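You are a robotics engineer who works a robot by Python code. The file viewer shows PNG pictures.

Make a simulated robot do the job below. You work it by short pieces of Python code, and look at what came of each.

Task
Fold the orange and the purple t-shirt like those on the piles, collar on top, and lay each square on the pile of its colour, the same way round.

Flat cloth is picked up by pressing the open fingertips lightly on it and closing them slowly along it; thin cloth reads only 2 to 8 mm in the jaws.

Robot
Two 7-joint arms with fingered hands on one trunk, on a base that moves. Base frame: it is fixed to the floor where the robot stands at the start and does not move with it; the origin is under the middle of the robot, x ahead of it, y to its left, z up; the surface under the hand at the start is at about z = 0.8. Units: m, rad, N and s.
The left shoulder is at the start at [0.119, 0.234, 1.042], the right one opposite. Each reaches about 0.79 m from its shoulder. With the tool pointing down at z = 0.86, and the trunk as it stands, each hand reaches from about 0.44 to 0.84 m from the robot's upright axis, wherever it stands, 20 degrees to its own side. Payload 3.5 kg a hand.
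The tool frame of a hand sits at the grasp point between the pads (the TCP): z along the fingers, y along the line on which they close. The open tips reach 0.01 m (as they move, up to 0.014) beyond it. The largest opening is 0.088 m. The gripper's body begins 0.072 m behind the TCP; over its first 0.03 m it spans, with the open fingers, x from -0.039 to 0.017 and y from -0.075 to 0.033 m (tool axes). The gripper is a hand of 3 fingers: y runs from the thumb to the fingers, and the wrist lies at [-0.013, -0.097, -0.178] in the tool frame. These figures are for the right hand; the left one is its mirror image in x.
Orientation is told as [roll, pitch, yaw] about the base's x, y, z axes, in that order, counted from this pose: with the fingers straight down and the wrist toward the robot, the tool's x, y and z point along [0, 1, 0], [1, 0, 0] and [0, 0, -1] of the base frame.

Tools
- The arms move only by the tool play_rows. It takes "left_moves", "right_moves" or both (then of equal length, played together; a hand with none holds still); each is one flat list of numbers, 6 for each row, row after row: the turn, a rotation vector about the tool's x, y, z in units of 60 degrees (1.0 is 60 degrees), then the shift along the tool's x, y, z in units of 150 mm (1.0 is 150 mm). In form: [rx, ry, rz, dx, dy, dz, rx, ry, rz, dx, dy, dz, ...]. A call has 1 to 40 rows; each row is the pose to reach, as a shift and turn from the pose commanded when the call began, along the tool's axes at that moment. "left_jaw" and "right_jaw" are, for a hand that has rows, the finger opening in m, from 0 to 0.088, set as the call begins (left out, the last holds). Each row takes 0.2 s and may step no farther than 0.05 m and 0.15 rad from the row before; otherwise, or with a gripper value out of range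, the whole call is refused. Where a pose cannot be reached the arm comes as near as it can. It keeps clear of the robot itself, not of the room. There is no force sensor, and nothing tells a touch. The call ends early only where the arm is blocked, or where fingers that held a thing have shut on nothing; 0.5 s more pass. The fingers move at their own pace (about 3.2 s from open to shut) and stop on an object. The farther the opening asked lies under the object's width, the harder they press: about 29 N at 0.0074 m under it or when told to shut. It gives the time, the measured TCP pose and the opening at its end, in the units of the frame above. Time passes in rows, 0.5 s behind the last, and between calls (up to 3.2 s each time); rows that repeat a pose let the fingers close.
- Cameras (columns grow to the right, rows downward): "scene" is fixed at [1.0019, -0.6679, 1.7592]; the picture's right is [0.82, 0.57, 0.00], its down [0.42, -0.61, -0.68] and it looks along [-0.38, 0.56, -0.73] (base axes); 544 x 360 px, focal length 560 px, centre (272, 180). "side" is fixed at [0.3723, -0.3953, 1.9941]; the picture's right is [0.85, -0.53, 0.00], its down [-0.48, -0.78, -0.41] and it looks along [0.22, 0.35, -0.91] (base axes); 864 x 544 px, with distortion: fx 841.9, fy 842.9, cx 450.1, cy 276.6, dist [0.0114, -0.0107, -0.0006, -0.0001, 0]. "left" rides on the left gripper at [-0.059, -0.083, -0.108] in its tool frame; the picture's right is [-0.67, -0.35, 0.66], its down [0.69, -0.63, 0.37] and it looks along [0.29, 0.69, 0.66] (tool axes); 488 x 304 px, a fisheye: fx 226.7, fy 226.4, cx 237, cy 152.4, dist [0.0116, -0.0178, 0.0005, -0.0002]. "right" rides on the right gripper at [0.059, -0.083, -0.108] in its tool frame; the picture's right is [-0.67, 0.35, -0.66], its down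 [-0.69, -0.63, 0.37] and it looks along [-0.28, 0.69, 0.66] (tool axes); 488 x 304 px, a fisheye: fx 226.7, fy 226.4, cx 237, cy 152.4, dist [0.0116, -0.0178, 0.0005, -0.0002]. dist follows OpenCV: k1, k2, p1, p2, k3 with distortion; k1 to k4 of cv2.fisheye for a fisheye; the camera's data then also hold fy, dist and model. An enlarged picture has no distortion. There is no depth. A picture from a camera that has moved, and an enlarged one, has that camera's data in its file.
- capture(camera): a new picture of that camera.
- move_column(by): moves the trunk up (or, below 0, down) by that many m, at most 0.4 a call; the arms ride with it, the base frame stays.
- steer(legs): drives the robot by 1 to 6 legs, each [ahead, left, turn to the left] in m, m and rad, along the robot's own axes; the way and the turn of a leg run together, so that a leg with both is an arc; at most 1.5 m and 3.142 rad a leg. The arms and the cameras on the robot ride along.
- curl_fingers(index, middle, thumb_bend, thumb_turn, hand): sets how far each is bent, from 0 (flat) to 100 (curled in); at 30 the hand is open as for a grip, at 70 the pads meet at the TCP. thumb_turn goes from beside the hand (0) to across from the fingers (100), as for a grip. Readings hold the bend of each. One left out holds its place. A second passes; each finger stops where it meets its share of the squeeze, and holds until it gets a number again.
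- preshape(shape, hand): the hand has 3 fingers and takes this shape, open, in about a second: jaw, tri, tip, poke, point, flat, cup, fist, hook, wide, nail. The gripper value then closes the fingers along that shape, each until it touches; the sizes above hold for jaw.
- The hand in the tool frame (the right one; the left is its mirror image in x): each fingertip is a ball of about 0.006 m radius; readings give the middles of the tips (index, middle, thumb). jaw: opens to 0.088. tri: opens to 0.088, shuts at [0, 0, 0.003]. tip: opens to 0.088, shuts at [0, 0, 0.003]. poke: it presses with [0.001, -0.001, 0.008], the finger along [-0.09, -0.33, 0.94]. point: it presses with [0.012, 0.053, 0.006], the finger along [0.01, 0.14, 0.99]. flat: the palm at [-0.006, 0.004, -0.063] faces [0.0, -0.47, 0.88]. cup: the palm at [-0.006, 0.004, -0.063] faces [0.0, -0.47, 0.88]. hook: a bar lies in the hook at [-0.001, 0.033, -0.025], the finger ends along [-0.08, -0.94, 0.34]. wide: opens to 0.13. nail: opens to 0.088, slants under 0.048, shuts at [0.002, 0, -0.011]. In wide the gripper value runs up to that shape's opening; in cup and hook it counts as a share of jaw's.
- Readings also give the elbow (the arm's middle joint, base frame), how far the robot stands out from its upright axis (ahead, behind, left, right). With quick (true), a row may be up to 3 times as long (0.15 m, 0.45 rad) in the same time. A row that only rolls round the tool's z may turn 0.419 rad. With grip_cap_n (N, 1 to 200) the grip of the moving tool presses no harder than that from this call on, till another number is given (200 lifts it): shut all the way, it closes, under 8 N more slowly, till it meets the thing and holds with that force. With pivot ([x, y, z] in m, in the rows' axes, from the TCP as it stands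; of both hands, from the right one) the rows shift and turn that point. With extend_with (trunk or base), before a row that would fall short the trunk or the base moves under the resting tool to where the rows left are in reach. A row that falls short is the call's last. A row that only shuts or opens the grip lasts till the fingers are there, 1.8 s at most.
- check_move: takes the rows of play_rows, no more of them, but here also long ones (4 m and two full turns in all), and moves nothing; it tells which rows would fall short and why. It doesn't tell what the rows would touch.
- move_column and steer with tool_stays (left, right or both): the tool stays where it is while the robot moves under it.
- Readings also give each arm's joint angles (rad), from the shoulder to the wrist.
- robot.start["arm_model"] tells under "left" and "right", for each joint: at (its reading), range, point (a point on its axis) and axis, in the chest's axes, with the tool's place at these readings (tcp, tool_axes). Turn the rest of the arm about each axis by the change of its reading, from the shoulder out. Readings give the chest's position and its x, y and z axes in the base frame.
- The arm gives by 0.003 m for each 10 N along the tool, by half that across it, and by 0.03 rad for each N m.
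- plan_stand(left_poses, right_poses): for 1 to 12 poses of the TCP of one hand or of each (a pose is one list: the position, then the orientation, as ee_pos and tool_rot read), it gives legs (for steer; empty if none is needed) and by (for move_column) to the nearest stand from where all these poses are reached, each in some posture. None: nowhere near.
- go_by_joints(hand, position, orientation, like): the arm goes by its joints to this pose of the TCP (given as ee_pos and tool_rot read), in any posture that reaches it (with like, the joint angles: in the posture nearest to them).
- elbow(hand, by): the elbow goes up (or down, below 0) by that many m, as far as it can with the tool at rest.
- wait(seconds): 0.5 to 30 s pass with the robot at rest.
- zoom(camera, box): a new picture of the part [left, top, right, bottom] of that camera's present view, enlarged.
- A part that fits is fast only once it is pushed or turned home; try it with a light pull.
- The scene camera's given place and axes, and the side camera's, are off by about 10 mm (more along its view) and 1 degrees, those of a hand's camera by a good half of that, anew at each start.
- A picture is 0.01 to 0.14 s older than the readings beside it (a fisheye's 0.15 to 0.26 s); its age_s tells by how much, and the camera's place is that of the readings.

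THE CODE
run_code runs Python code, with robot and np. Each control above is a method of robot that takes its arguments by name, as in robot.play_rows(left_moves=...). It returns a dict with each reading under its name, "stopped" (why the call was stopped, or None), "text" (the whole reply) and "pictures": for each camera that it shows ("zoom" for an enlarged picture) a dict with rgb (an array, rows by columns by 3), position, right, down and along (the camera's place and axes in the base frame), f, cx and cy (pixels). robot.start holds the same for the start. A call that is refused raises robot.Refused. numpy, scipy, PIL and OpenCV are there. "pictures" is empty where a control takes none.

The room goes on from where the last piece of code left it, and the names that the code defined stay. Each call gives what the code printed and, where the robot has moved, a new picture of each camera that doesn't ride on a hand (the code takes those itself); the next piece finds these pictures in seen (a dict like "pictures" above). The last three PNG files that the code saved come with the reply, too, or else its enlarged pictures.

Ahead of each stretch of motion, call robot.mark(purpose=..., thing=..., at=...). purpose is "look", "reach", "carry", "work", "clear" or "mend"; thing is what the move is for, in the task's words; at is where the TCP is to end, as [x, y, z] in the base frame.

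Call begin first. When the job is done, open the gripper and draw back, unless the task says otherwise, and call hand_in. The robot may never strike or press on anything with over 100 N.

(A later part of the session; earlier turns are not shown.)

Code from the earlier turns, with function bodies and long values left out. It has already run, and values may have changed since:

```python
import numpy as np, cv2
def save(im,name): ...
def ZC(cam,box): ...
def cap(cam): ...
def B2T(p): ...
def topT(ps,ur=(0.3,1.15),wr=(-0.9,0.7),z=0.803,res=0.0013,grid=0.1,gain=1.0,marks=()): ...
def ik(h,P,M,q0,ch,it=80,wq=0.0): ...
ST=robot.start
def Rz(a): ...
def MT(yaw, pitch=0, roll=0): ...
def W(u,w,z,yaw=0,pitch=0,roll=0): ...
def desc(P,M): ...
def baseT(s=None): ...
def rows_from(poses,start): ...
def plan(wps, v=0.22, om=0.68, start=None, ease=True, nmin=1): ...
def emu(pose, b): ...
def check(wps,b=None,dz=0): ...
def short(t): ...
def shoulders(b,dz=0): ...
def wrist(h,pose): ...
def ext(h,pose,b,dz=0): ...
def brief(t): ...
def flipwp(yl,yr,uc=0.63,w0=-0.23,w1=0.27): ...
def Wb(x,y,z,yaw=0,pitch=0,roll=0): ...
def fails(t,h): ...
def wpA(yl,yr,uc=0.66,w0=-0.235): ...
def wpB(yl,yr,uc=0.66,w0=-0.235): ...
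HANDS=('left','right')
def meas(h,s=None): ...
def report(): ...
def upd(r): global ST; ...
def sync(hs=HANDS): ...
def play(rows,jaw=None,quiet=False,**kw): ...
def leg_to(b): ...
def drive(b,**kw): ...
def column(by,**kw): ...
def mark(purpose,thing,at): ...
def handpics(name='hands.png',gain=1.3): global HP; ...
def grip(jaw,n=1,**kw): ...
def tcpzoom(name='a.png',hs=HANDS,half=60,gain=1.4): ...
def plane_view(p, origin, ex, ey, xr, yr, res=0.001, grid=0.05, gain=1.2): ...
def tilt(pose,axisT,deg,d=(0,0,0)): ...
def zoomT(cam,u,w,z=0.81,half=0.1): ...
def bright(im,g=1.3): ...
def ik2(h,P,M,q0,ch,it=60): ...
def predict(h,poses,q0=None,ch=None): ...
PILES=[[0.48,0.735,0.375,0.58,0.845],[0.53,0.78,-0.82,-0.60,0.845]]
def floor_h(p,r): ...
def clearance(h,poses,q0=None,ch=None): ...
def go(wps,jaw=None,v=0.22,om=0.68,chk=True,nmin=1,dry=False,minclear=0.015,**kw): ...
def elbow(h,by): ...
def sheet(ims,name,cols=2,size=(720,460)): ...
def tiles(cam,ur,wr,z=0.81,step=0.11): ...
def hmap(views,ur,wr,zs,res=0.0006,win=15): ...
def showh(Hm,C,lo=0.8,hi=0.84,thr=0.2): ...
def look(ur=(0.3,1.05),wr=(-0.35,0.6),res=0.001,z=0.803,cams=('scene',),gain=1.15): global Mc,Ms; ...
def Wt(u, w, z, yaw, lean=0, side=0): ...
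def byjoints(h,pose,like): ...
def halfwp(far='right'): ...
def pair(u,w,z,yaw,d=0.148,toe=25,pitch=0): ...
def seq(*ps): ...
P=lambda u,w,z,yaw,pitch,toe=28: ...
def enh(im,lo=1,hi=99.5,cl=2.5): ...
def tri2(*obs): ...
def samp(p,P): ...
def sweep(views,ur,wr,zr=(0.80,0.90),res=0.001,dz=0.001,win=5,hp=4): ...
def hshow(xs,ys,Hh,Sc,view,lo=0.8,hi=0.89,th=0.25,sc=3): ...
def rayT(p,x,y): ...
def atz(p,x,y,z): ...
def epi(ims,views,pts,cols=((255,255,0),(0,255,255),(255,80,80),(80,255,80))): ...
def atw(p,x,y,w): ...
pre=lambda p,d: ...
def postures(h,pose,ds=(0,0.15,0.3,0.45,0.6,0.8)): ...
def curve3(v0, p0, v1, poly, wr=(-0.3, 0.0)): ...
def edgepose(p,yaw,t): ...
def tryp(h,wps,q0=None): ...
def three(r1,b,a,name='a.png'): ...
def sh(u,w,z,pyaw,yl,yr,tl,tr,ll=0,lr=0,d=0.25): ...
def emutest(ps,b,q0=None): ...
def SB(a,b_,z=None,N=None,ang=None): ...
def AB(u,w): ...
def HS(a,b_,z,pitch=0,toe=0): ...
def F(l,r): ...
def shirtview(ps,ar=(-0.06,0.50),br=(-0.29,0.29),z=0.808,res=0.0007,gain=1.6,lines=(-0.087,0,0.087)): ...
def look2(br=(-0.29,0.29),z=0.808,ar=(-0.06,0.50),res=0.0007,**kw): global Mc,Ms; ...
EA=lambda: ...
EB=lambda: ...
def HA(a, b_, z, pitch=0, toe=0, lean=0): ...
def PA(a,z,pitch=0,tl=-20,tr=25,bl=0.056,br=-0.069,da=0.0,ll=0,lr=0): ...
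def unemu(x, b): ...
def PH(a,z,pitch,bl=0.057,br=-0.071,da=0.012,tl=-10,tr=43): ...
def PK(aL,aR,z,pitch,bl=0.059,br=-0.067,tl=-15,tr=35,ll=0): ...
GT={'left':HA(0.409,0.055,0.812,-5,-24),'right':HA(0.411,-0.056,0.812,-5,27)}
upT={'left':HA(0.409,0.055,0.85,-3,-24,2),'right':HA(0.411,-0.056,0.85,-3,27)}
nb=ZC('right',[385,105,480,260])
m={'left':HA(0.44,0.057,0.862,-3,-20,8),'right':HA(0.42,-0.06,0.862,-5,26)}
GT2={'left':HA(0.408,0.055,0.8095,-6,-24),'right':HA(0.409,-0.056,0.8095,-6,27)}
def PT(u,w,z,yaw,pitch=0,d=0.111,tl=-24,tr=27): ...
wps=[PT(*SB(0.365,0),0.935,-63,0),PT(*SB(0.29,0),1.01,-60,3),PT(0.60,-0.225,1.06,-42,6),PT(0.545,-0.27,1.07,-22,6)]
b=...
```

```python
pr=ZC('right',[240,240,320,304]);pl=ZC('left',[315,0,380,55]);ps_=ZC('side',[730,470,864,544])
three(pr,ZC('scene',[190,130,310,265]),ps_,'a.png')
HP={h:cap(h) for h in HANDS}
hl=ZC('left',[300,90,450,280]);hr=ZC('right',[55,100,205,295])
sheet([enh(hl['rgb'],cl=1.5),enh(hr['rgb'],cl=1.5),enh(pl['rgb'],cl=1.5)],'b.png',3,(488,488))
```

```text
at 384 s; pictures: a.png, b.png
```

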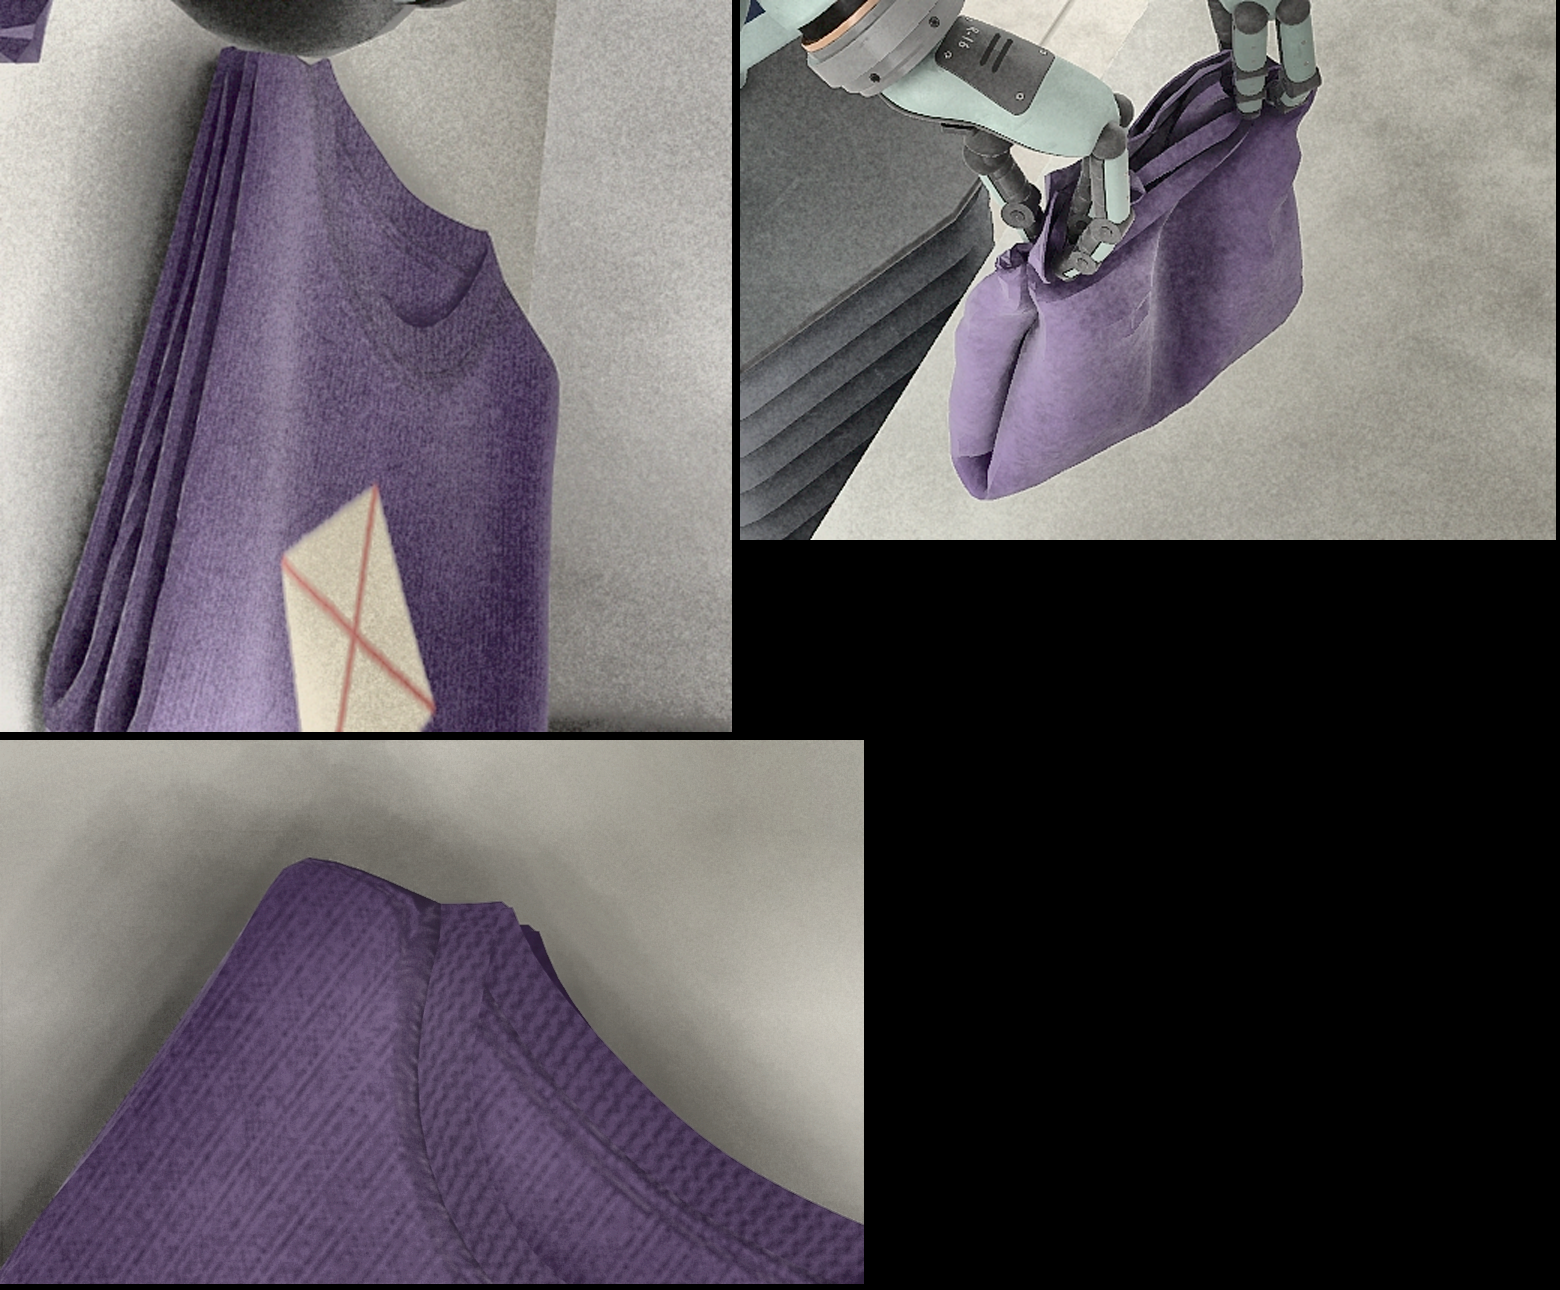

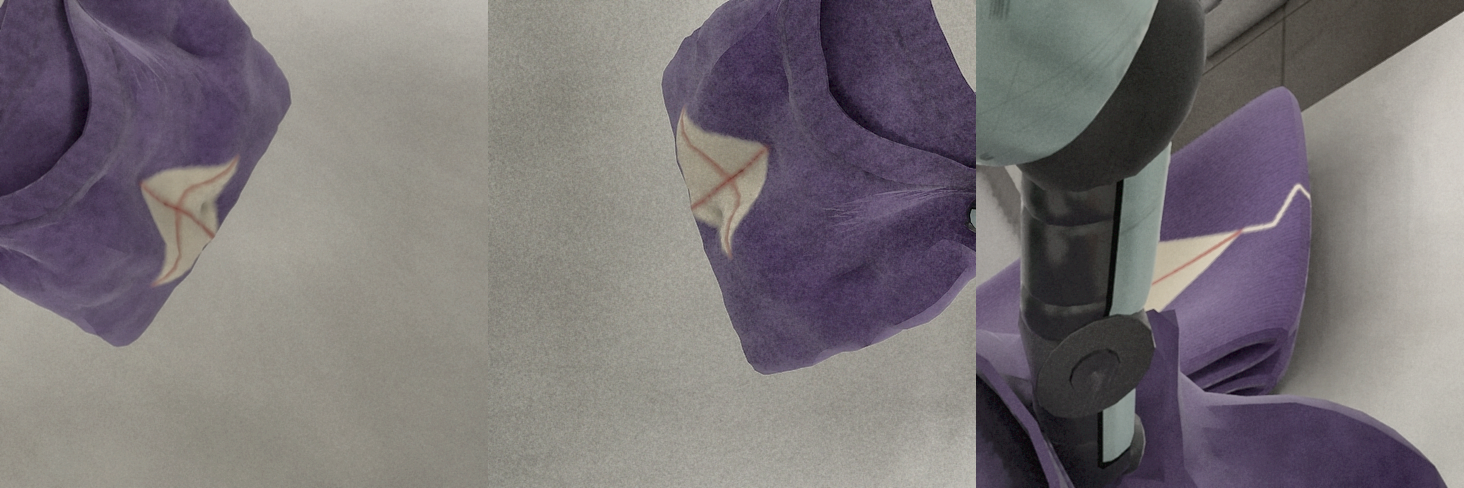

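```python
npnt=tri2((pr,(328/1.5,60/1.5)),(ps_,(505,163)));print('pile left neck',npnt)
sc=ZC('scene',[190,130,310,265])
print('packet L',tri2((hl,(120,345)),(hr,(175,75))),'R',tri2((hl,(290,100)),(hr,(274,373))),tri2((hr,(274,373)),(sc,(245/1.5,497/1.5))))
for z in (0.83,0.836,0.842):
    print(z,'R neck',atz(pr,487/1.5,232/1.5,z).round(3),'kite top',atz(pr,377/1.5,486/1.5,z).round(3),'cross',atz(pr,355/1.5,636/1.5,z).round(3),'kite tip',atz(pl,1240-976,231,z).round(3),'near right',atz(pl,1285-976,88,z).round(3),'near edge',atz(pl,1311-976,200,z).round(3))
print('side shoulder',atz(ps_,300,122,0.836).round(3),atz(ps_,10,520,0.836).round(3))
save(np.hstack([topT(pr,(0.5,0.8),(-0.84,-0.56),z=float(npnt[0][2]),res=0.0005,grid=0.05,gain=1.5),topT(pl,(0.5,0.8),(-0.84,-0.56),z=float(npnt[0][2]),res=0.0005,grid=0.05,gain=1.5)]),'a.png')
```

```text
pile left neck (array([ 0.7657, -0.6507,  0.8279]), np.float64(0.0001))
packet L (array([ 0.536 , -0.1803,  0.9091]), np.float64(0.0017)) R (array([ 0.459 , -0.3397,  0.9   ]), np.float64(0.0014)) (array([ 0.4663, -0.34  ,  0.8909]), np.float64(0.0058))
0.83 R neck [ 0.767 -0.746  0.83 ] kite top [ 0.663 -0.707  0.83 ] cross [ 0.624 -0.708  0.83 ] kite tip [ 0.572 -0.712  0.83 ] near right [ 0.556 -0.801  0.83 ] near edge [ 0.544 -0.706  0.83 ]
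0.836 R neck [ 0.761 -0.737  0.836] kite top [ 0.659 -0.699  0.836] cross [ 0.621 -0.7    0.836] kite tip [ 0.57  -0.703  0.836] near right [ 0.554 -0.79   0.836] near edge [ 0.543 -0.697  0.836]
0.842 R neck [ 0.755 -0.729  0.842] kite top [ 0.654 -0.691  0.842] cross [ 0.617 -0.692  0.842] kite tip [ 0.568 -0.694  0.842] near right [ 0.552 -0.779  0.842] near edge [ 0.541 -0.688  0.842]
side shoulder [ 0.739 -0.614  0.836] [ 0.632 -0.621  0.836]
at 384 s; pictures: a.png
```

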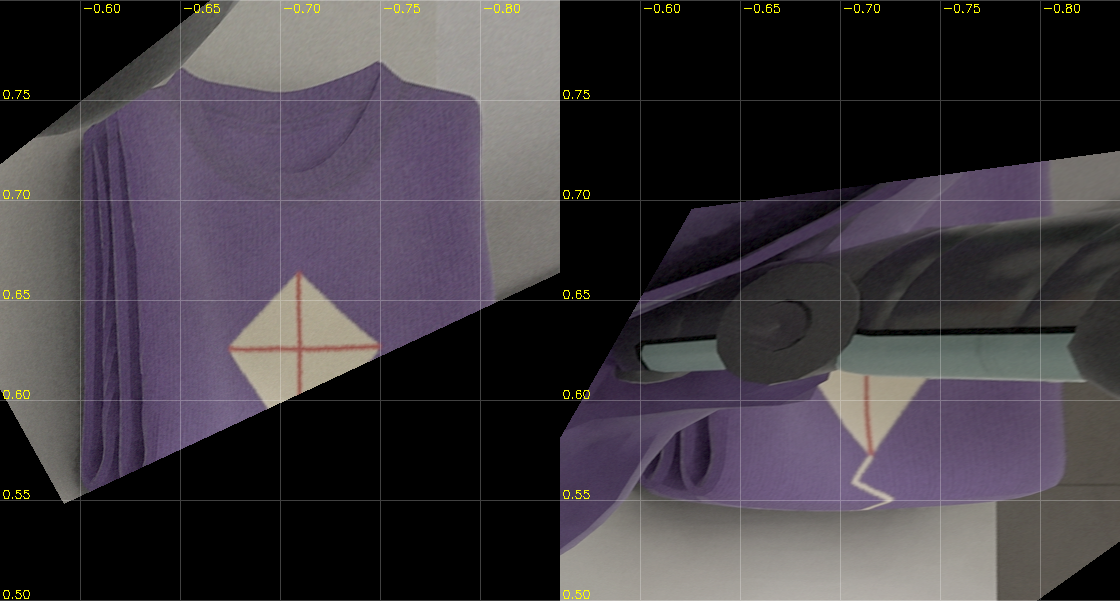

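```python
PILES[1]=[0.54,0.77,-0.79,-0.615,0.838]
bP=(0.065,-0.69,0)
lay=[PT(0.585,-0.694,1.02,1.5,4),PT(0.628,-0.694,0.982,1.5,-4),PT(0.683,-0.694,0.925,1.5,-14),PT(0.72,-0.694,0.866,1.5,-22),PT(0.78,-0.694,0.875,1.5,-8)]
emutest(lay,bP);t=check(seq(*lay),b=bP);print(t[:100])
if 'every row is in reach' in t:
    drive(bP)
    print(ST['left_fingertips'],ST['right_fingertips']);handpics()
```

```text
left ext [0.363, 0.413, 0.483, 0.539, 0.552] ikerr 0.0 elbow z 1.07 q0 [ 2.25  1.11 -1.43  2.03  1.83 -1.42  1.53] q1 [ 1.89  0.62 -1.43  0.94  1.93 -1.2   0.71]
right ext [0.365, 0.415, 0.487, 0.544, 0.557] ikerr 0.0 elbow z 0.99 q0 [ 1.69  0.91 -0.7   2.01  1.88 -2.    1.51] q1 [ 1.63  0.47 -0.69  0.88  1.53 -1.58  0.6 ]
every row is in reach
left fingertips at the last pose, as now bent (base frame): [[0.81, -0.126, 0.
t 388.5 stopped None base [ 0.065 -0.7    0.034] trunk [-0.121, 0.334]
left [0.5568, -0.6455, 1.0698, -24.2, 5.5, 2.5] err [0. 0. 0.] grip 0.0 bend [72.0, 73.0, 60.0, 100.0] q [2.367, 1.161, -1.386, 2.061, 1.972, -1.489, 1.517]
right [0.5569, -0.7567, 1.0698, 27.0, 5.6, -2.7] err [0. 0. 0.] grip 0.0 bend [72.0, 72.0, 59.0, 100.0] q [1.869, 0.965, -0.733, 2.049, 2.032, -2.065, 1.665]
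[[-0.0052, -0.0039, 0.0012], [0.0084, -0.0037, 0.0019], [-0.0001, -0.0187, 0.0019]] [[0.0048, -0.0019, 0.0022], [-0.0087, -0.0015, 0.0036], [0.0018, -0.0158, 0.0008]]
at 389 s; pictures: scene, side, hands.png
```

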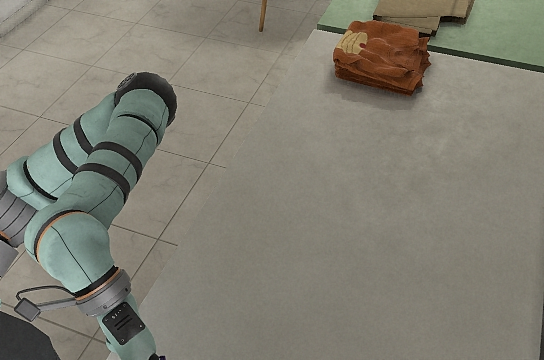

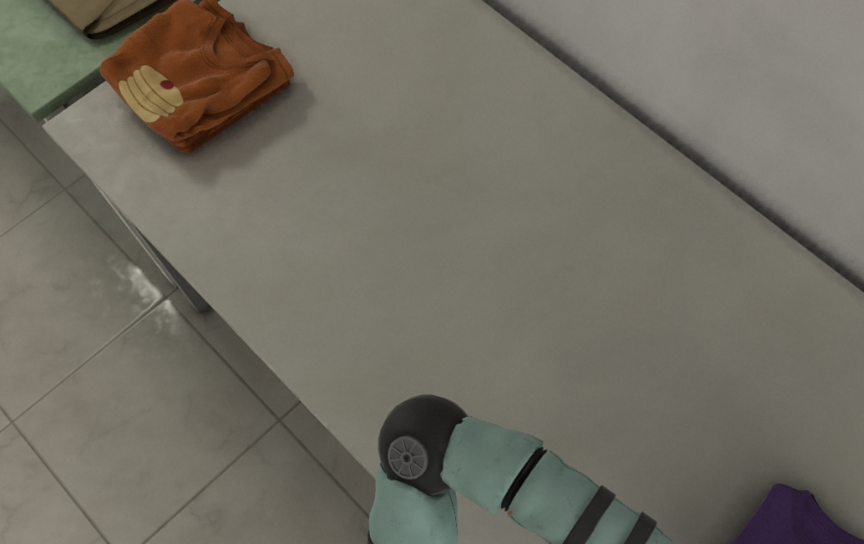

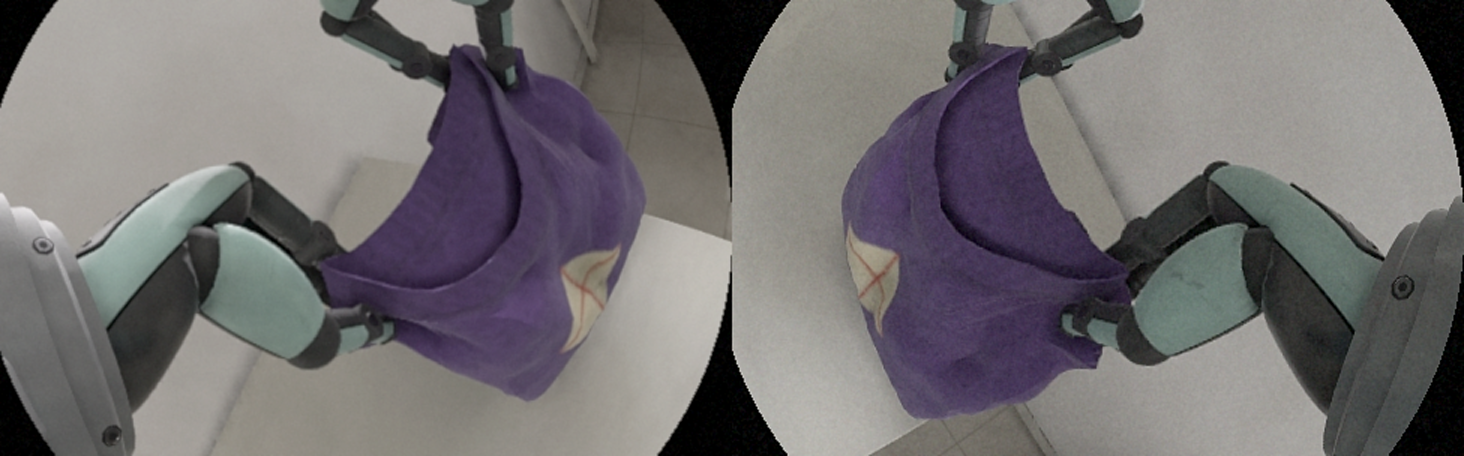

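```python
lay=[PT(0.574,-0.695,1.022,1.5,4),PT(0.615,-0.695,0.985,1.5,-3),PT(0.675,-0.695,0.928,1.5,-13),PT(0.703,-0.695,0.89,1.5,-19)]
if go(seq(*lay),v=0.1):
    print(ST['left_fingertips'],ST['right_fingertips']);handpics()
    zl=[ZC('left',[300,0,488,170]),ZC('left',[300,140,488,304]),ZC('left',[190,100,350,304])];zr=[ZC('right',[0,0,188,170]),ZC('right',[0,140,188,304]),ZC('right',[140,100,300,304])]
    save(np.hstack([topT(z,(0.48,0.8),(-0.84,-0.56),z=0.845,res=0.0005,grid=0.05,gain=1.5) for z in (zl,zr)]),'a.png')
    print(B2T(zl[0]['position']),B2T(zr[0]['position']))
```

```text
t 393.0 stopped None base [ 0.065 -0.7    0.034] trunk [-0.121, 0.334]
left [0.7018, -0.6402, 0.8894, -23.8, -17.2, -8.0] err [ 0.3 -0.7 -0.6] grip 0.0 bend [73.0, 73.0, 60.0, 100.0] q [1.925, 0.789, -1.428, 1.272, 2.094, -1.386, 0.942]
right [0.7046, -0.7505, 0.8892, 30.0, -17.2, 8.8] err [ 0.2  0.  -0.8] grip 0.0 bend [72.0, 72.0, 59.0, 100.0] q [1.599, 0.581, -0.744, 1.196, 1.833, -1.89, 0.981]
[[-0.0052, -0.0039, 0.0012], [0.0084, -0.0037, 0.0019], [-0.0001, -0.0187, 0.0019]] [[0.0048, -0.0019, 0.0022], [-0.009, -0.0013, 0.003], [0.0018, -0.0158, 0.0008]]
[ 0.64471961 -0.66192773  1.02363794] [ 0.64345222 -0.73522285  1.02183706]
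at 393 s; pictures: scene, side, hands.png, a.png
```

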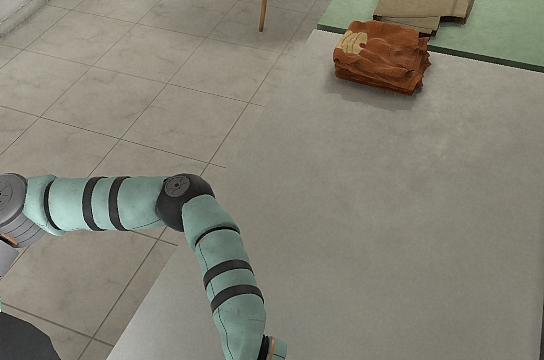

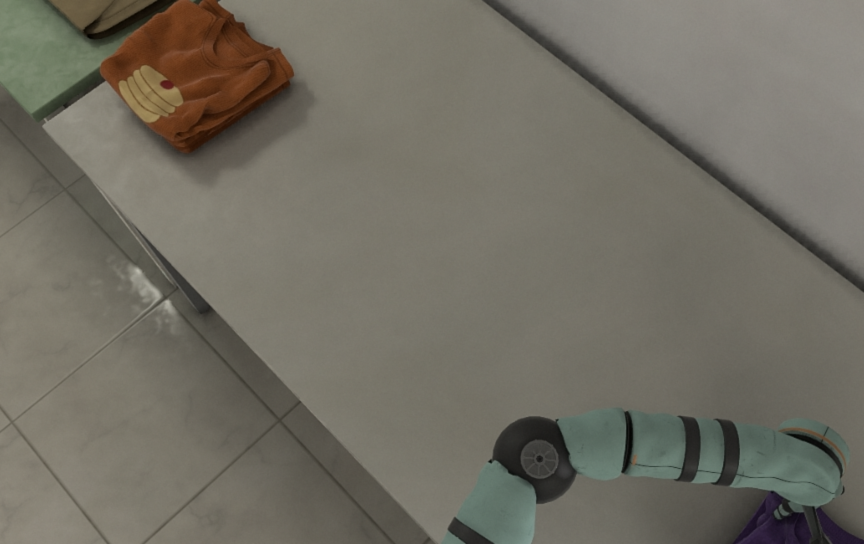

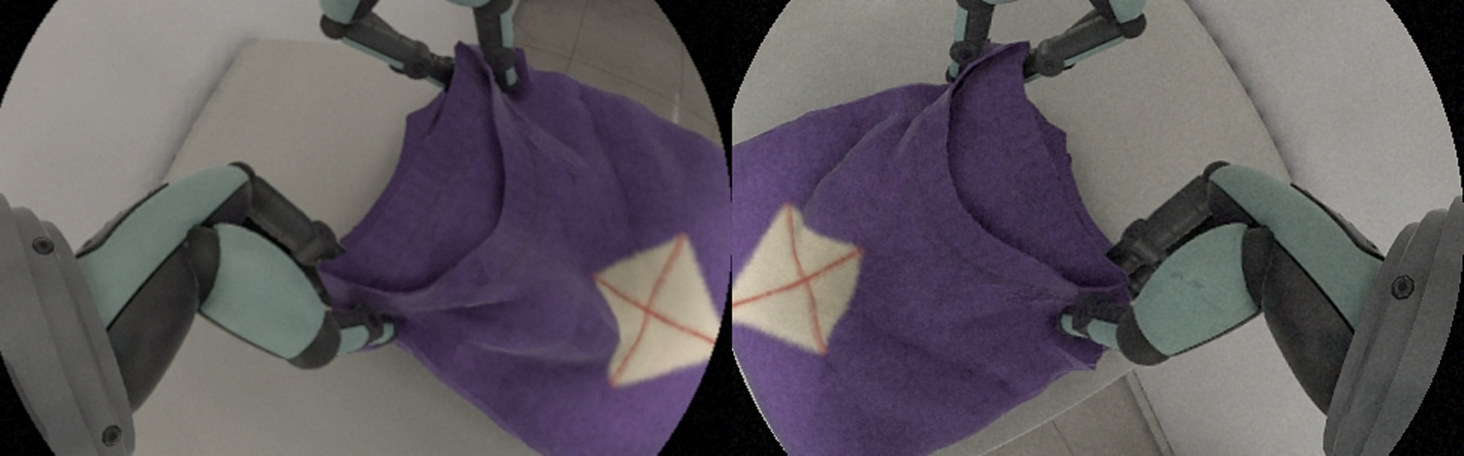

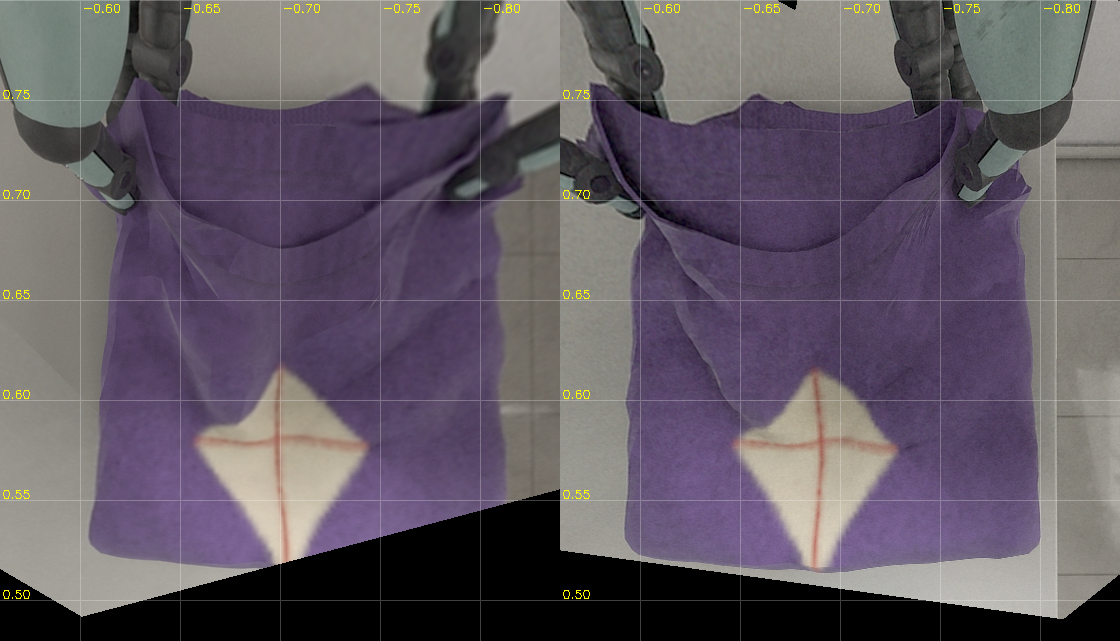

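```python
report()
handpics()
```

```text
t 393.0 stopped None base [ 0.065 -0.7    0.034] trunk [-0.121, 0.334]
left [0.7018, -0.6402, 0.8894, -23.8, -17.2, -8.0] err [ 0.3 -0.7 -0.6] grip 0.0 bend [73.0, 73.0, 60.0, 100.0] q [1.925, 0.789, -1.428, 1.272, 2.094, -1.386, 0.942]
right [0.7046, -0.7505, 0.8892, 30.0, -17.2, 8.8] err [ 0.2  0.  -0.8] grip 0.0 bend [72.0, 72.0, 59.0, 100.0] q [1.599, 0.581, -0.744, 1.196, 1.833, -1.89, 0.981]
at 393 s; pictures: hands.png
```

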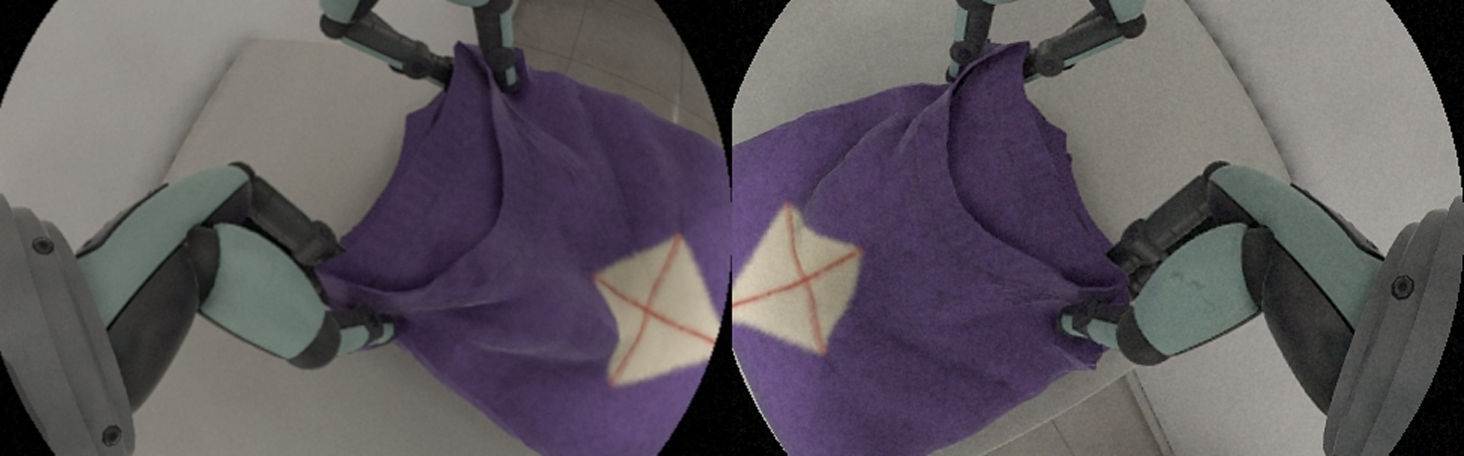

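```python
def hview(name='a.png',z=0.855):
    zl=[ZC('left',[300,0,488,170]),ZC('left',[300,140,488,304]),ZC('left',[190,100,350,304])]
    zr=[ZC('right',[0,0,188,170]),ZC('right',[0,140,188,304]),ZC('right',[140,100,300,304])]
    save(np.hstack([topT(zz,(0.48,0.8),(-0.84,-0.56),z=z,res=0.0005,grid=0.05,gain=1.5) for zz in (zl,zr)]),name)
    return zl,zr
zl,zr=hview(z=0.85)
go(seq(PT(0.725,-0.698,0.866,1.5,-22)),v=0.06,dry=True)
s=cap('side'); save(s['rgb'],'side.png')
```

```text
left rows 4 clear (0.099, 'hand', 3) end q [ 1.88  0.66 -1.41  1.01  2.15 -1.43  0.81] elbow [ 0.48 -0.42  1.07] ikerr 0.0
right rows 4 clear (0.099, 'hand', 3) end q [ 1.62  0.49 -0.73  0.94  1.79 -1.84  0.81] elbow [ 0.48 -0.96  0.99] ikerr 0.0
dry ok
at 393 s; pictures: scene, side, a.png, side.png
```

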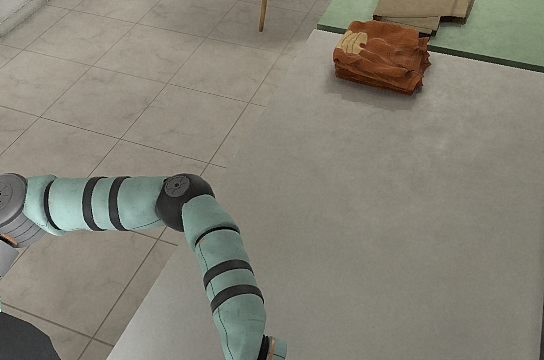

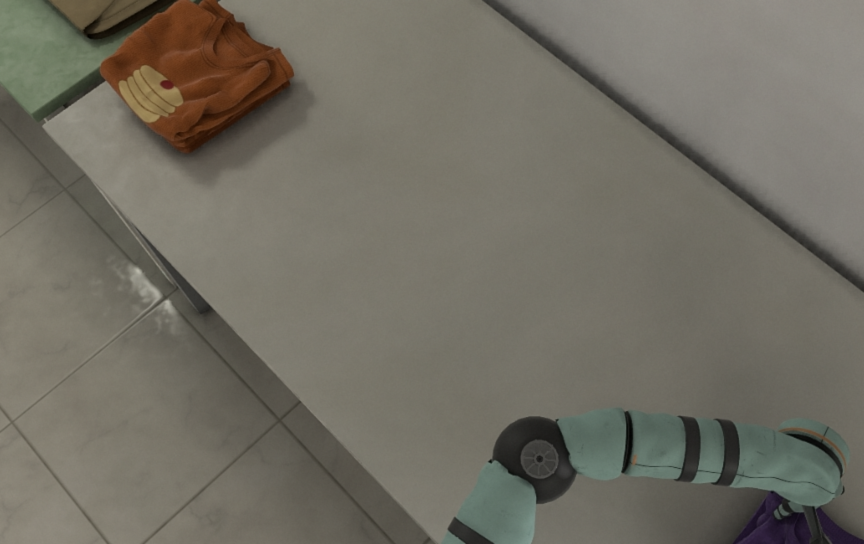

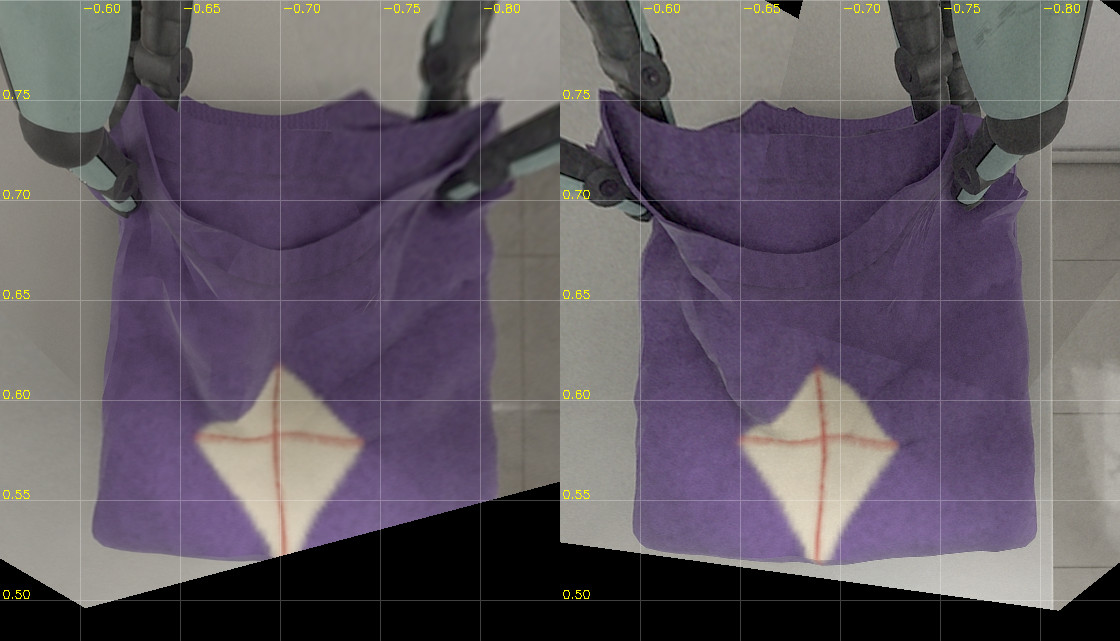

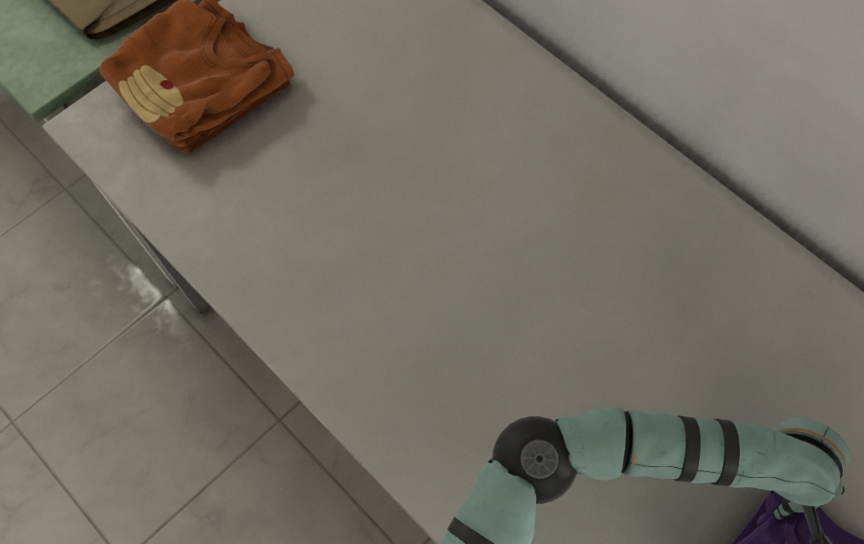

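```python
mark('carry','purple t-shirt',[0.727,-0.697,0.867])
go(seq(PT(0.719,-0.6965,0.882,1.5,-20),PT(0.727,-0.697,0.867,1.5,-22)),v=0.05)
report()
zl,zr=hview(z=0.85)
handpics()
```

```text
t 394.7 stopped None base [ 0.065 -0.7    0.034] trunk [-0.121, 0.334]
left [0.7264, -0.642, 0.8669, -24.3, -19.8, -9.4] err [ 0.9 -0.5 -0.1] grip 0.0 bend [73.0, 73.0, 60.0, 100.0] q [1.883, 0.67, -1.403, 1.03, 2.149, -1.429, 0.813]
right [0.7285, -0.7523, 0.8668, 30.5, -19.5, 10.5] err [ 0.1  0.2 -0.2] grip 0.0 bend [72.0, 72.0, 59.0, 100.0] q [1.625, 0.496, -0.731, 0.956, 1.803, -1.848, 0.824]
t 394.7 stopped None base [ 0.065 -0.7    0.034] trunk [-0.121, 0.334]
left [0.7264, -0.642, 0.8669, -24.3, -19.8, -9.4] err [ 0.9 -0.5 -0.1] grip 0.0 bend [73.0, 73.0, 60.0, 100.0] q [1.883, 0.67, -1.403, 1.03, 2.149, -1.429, 0.813]
right [0.7285, -0.7523, 0.8668, 30.5, -19.5, 10.5] err [ 0.1  0.2 -0.2] grip 0.0 bend [72.0, 72.0, 59.0, 100.0] q [1.625, 0.496, -0.731, 0.956, 1.803, -1.848, 0.824]
at 395 s; pictures: scene, side, a.png, hands.png
```

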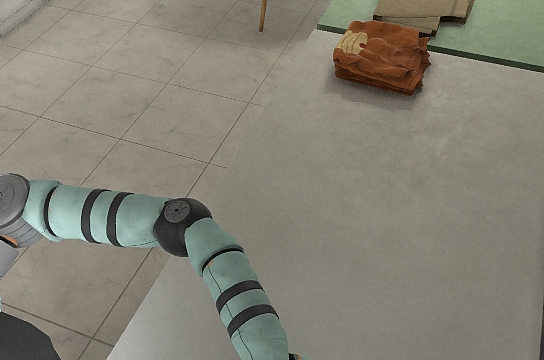

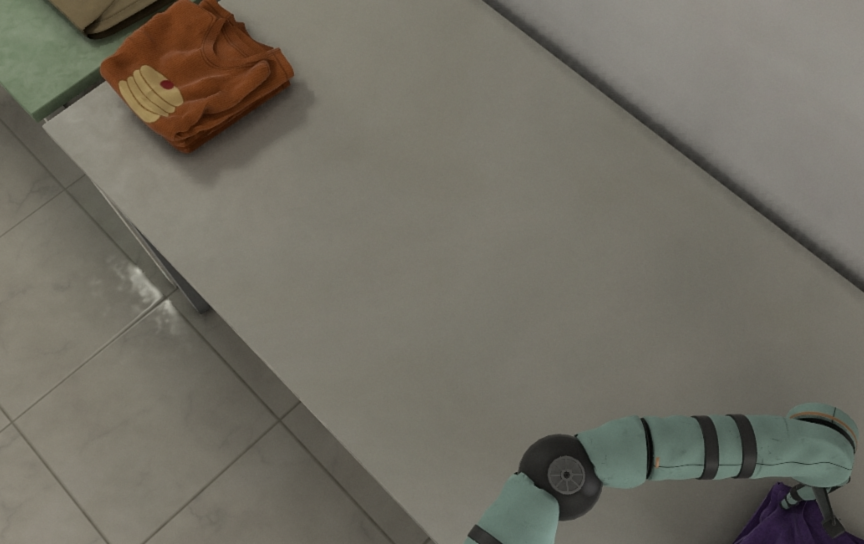

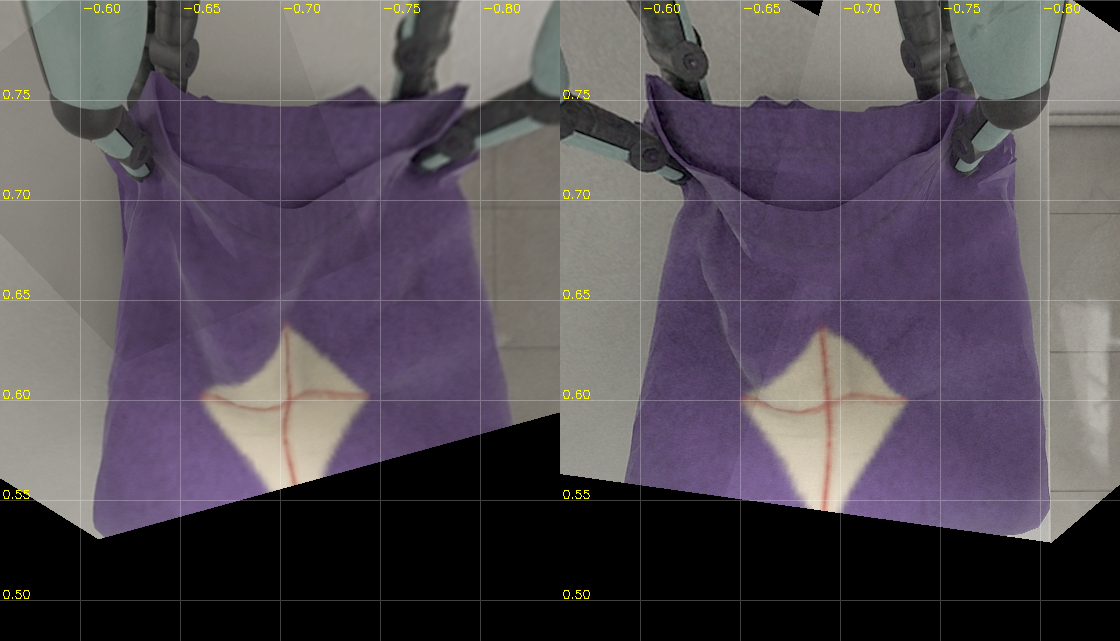

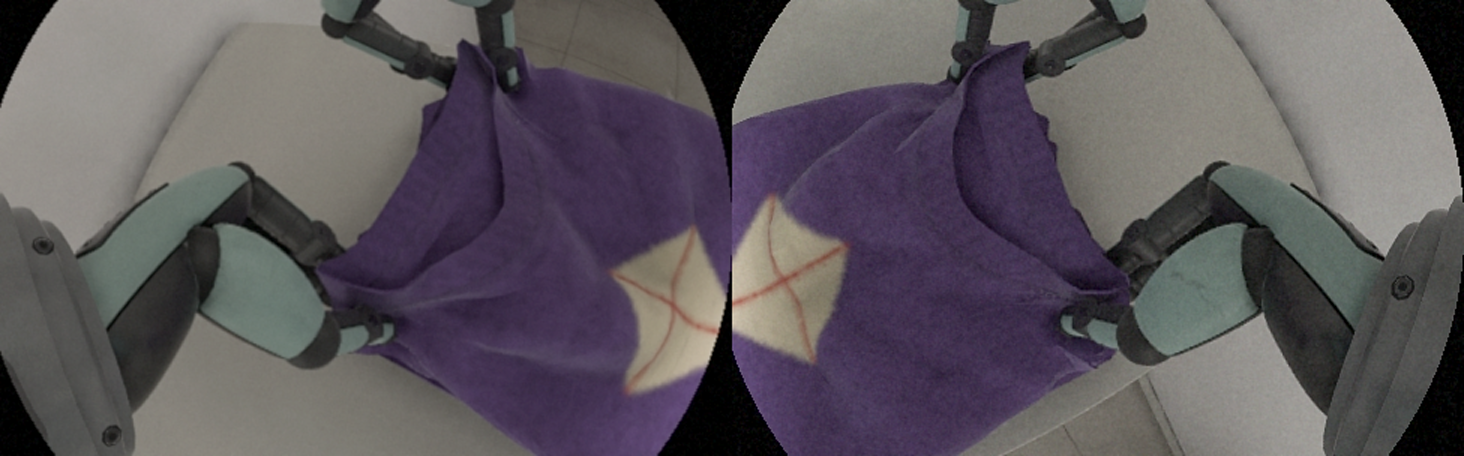

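```python
def topback(cam_pos,pt,z0):
    return cam_pos, pt
cl=B2T(zl[0]['position']);cr=B2T(zr[0]['position']);print(cl,cr)
def rays2(pl,pr,z0):
    a=np.array([*pl,z0])-cl;b=np.array([*pr,z0])-cr
    t=np.linalg.lstsq(np.stack([a,-b],1),cr-cl,rcond=None)[0]
    return (cl+t[0]*a).round(4),(cr+t[1]*b).round(4)
f=lambda x,y,o=0:(0.8-y*0.0005,-0.56-(x-o)*0.0005)
print('cross',rays2(f(289,402),f(829,403,560),0.85))
print('top',rays2(f(286,324),f(823,328,560),0.85))
print('L',rays2(f(201,396),f(741,400,560),0.85))
print('R',rays2(f(369,396),f(907,400,560),0.85))
a=ZC('left',[370,180,488,304]);b=ZC('right',[0,180,118,304])
sheet([enh(a['rgb']),enh(b['rgb'])],'b.png',2,(500,520))
z=ZC('side',[700,440,864,544]);save(enh(z['rgb']),'c.png')
```

```text
[ 0.67613337 -0.663944    1.00357997] [ 0.67415747 -0.73760499  1.00228662]
cross (array([ 0.6081, -0.6997,  0.8681]), array([ 0.6076, -0.6997,  0.8684]))
top (array([ 0.6431, -0.6978,  0.8704]), array([ 0.6412, -0.6978,  0.8709]))
L (array([ 0.6104, -0.6609,  0.8674]), array([ 0.6089, -0.6609,  0.8682]))
R (array([ 0.6116, -0.734 ,  0.8699]), array([ 0.6101, -0.7341,  0.8707]))
at 395 s; pictures: b.png, c.png
```

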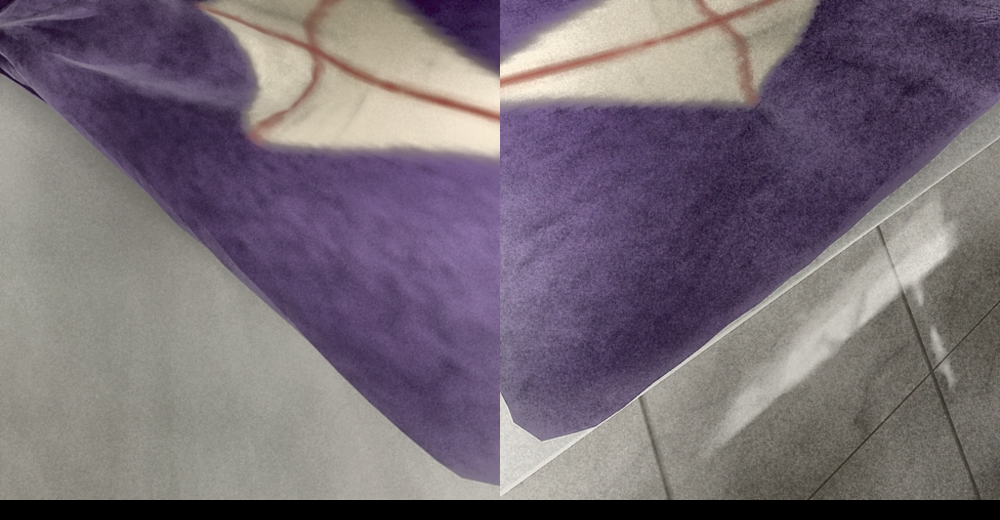

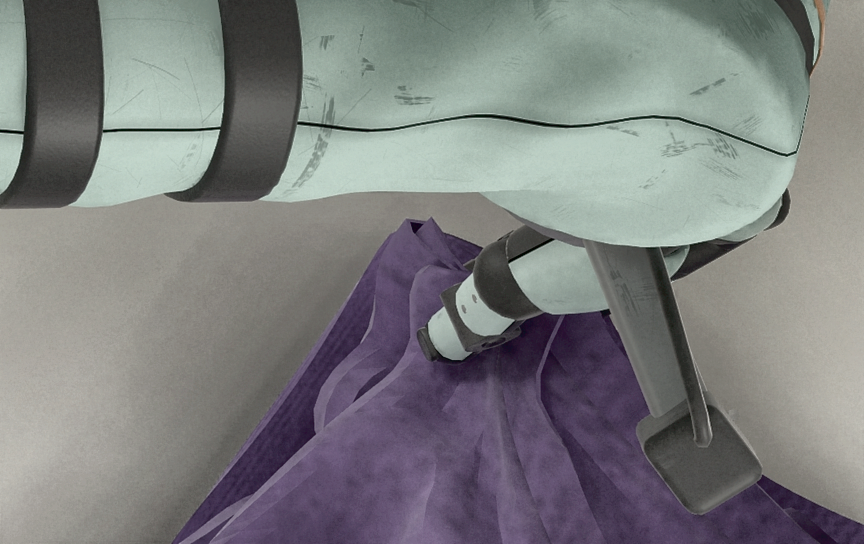

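```python
mark('clear','purple t-shirt',[0.78,-0.697,0.878])
grip({'left':0.034,'right':0.034})
handpics()
tcpzoom('a.png',gain=1.5,half=70)
z=ZC('side',[700,440,864,544]);save(enh(z['rgb']),'c.png')
```

```text
t 396.6 stopped None base [ 0.065 -0.7    0.034] trunk [-0.121, 0.334]
left [0.7267, -0.6418, 0.8669, -24.3, -19.8, -9.4] err [ 1.1 -0.3 -0.1] grip 0.0349 bend [54.0, 55.0, 54.0, 100.0] q [1.883, 0.67, -1.403, 1.03, 2.149, -1.431, 0.815]
right [0.7288, -0.7525, 0.8666, 30.6, -19.5, 10.5] err [ 0.4  0.  -0.4] grip 0.0342 bend [54.0, 55.0, 54.0, 100.0] q [1.625, 0.497, -0.731, 0.956, 1.803, -1.85, 0.824]
at 397 s; pictures: scene, side, hands.png, a.png, c.png
```

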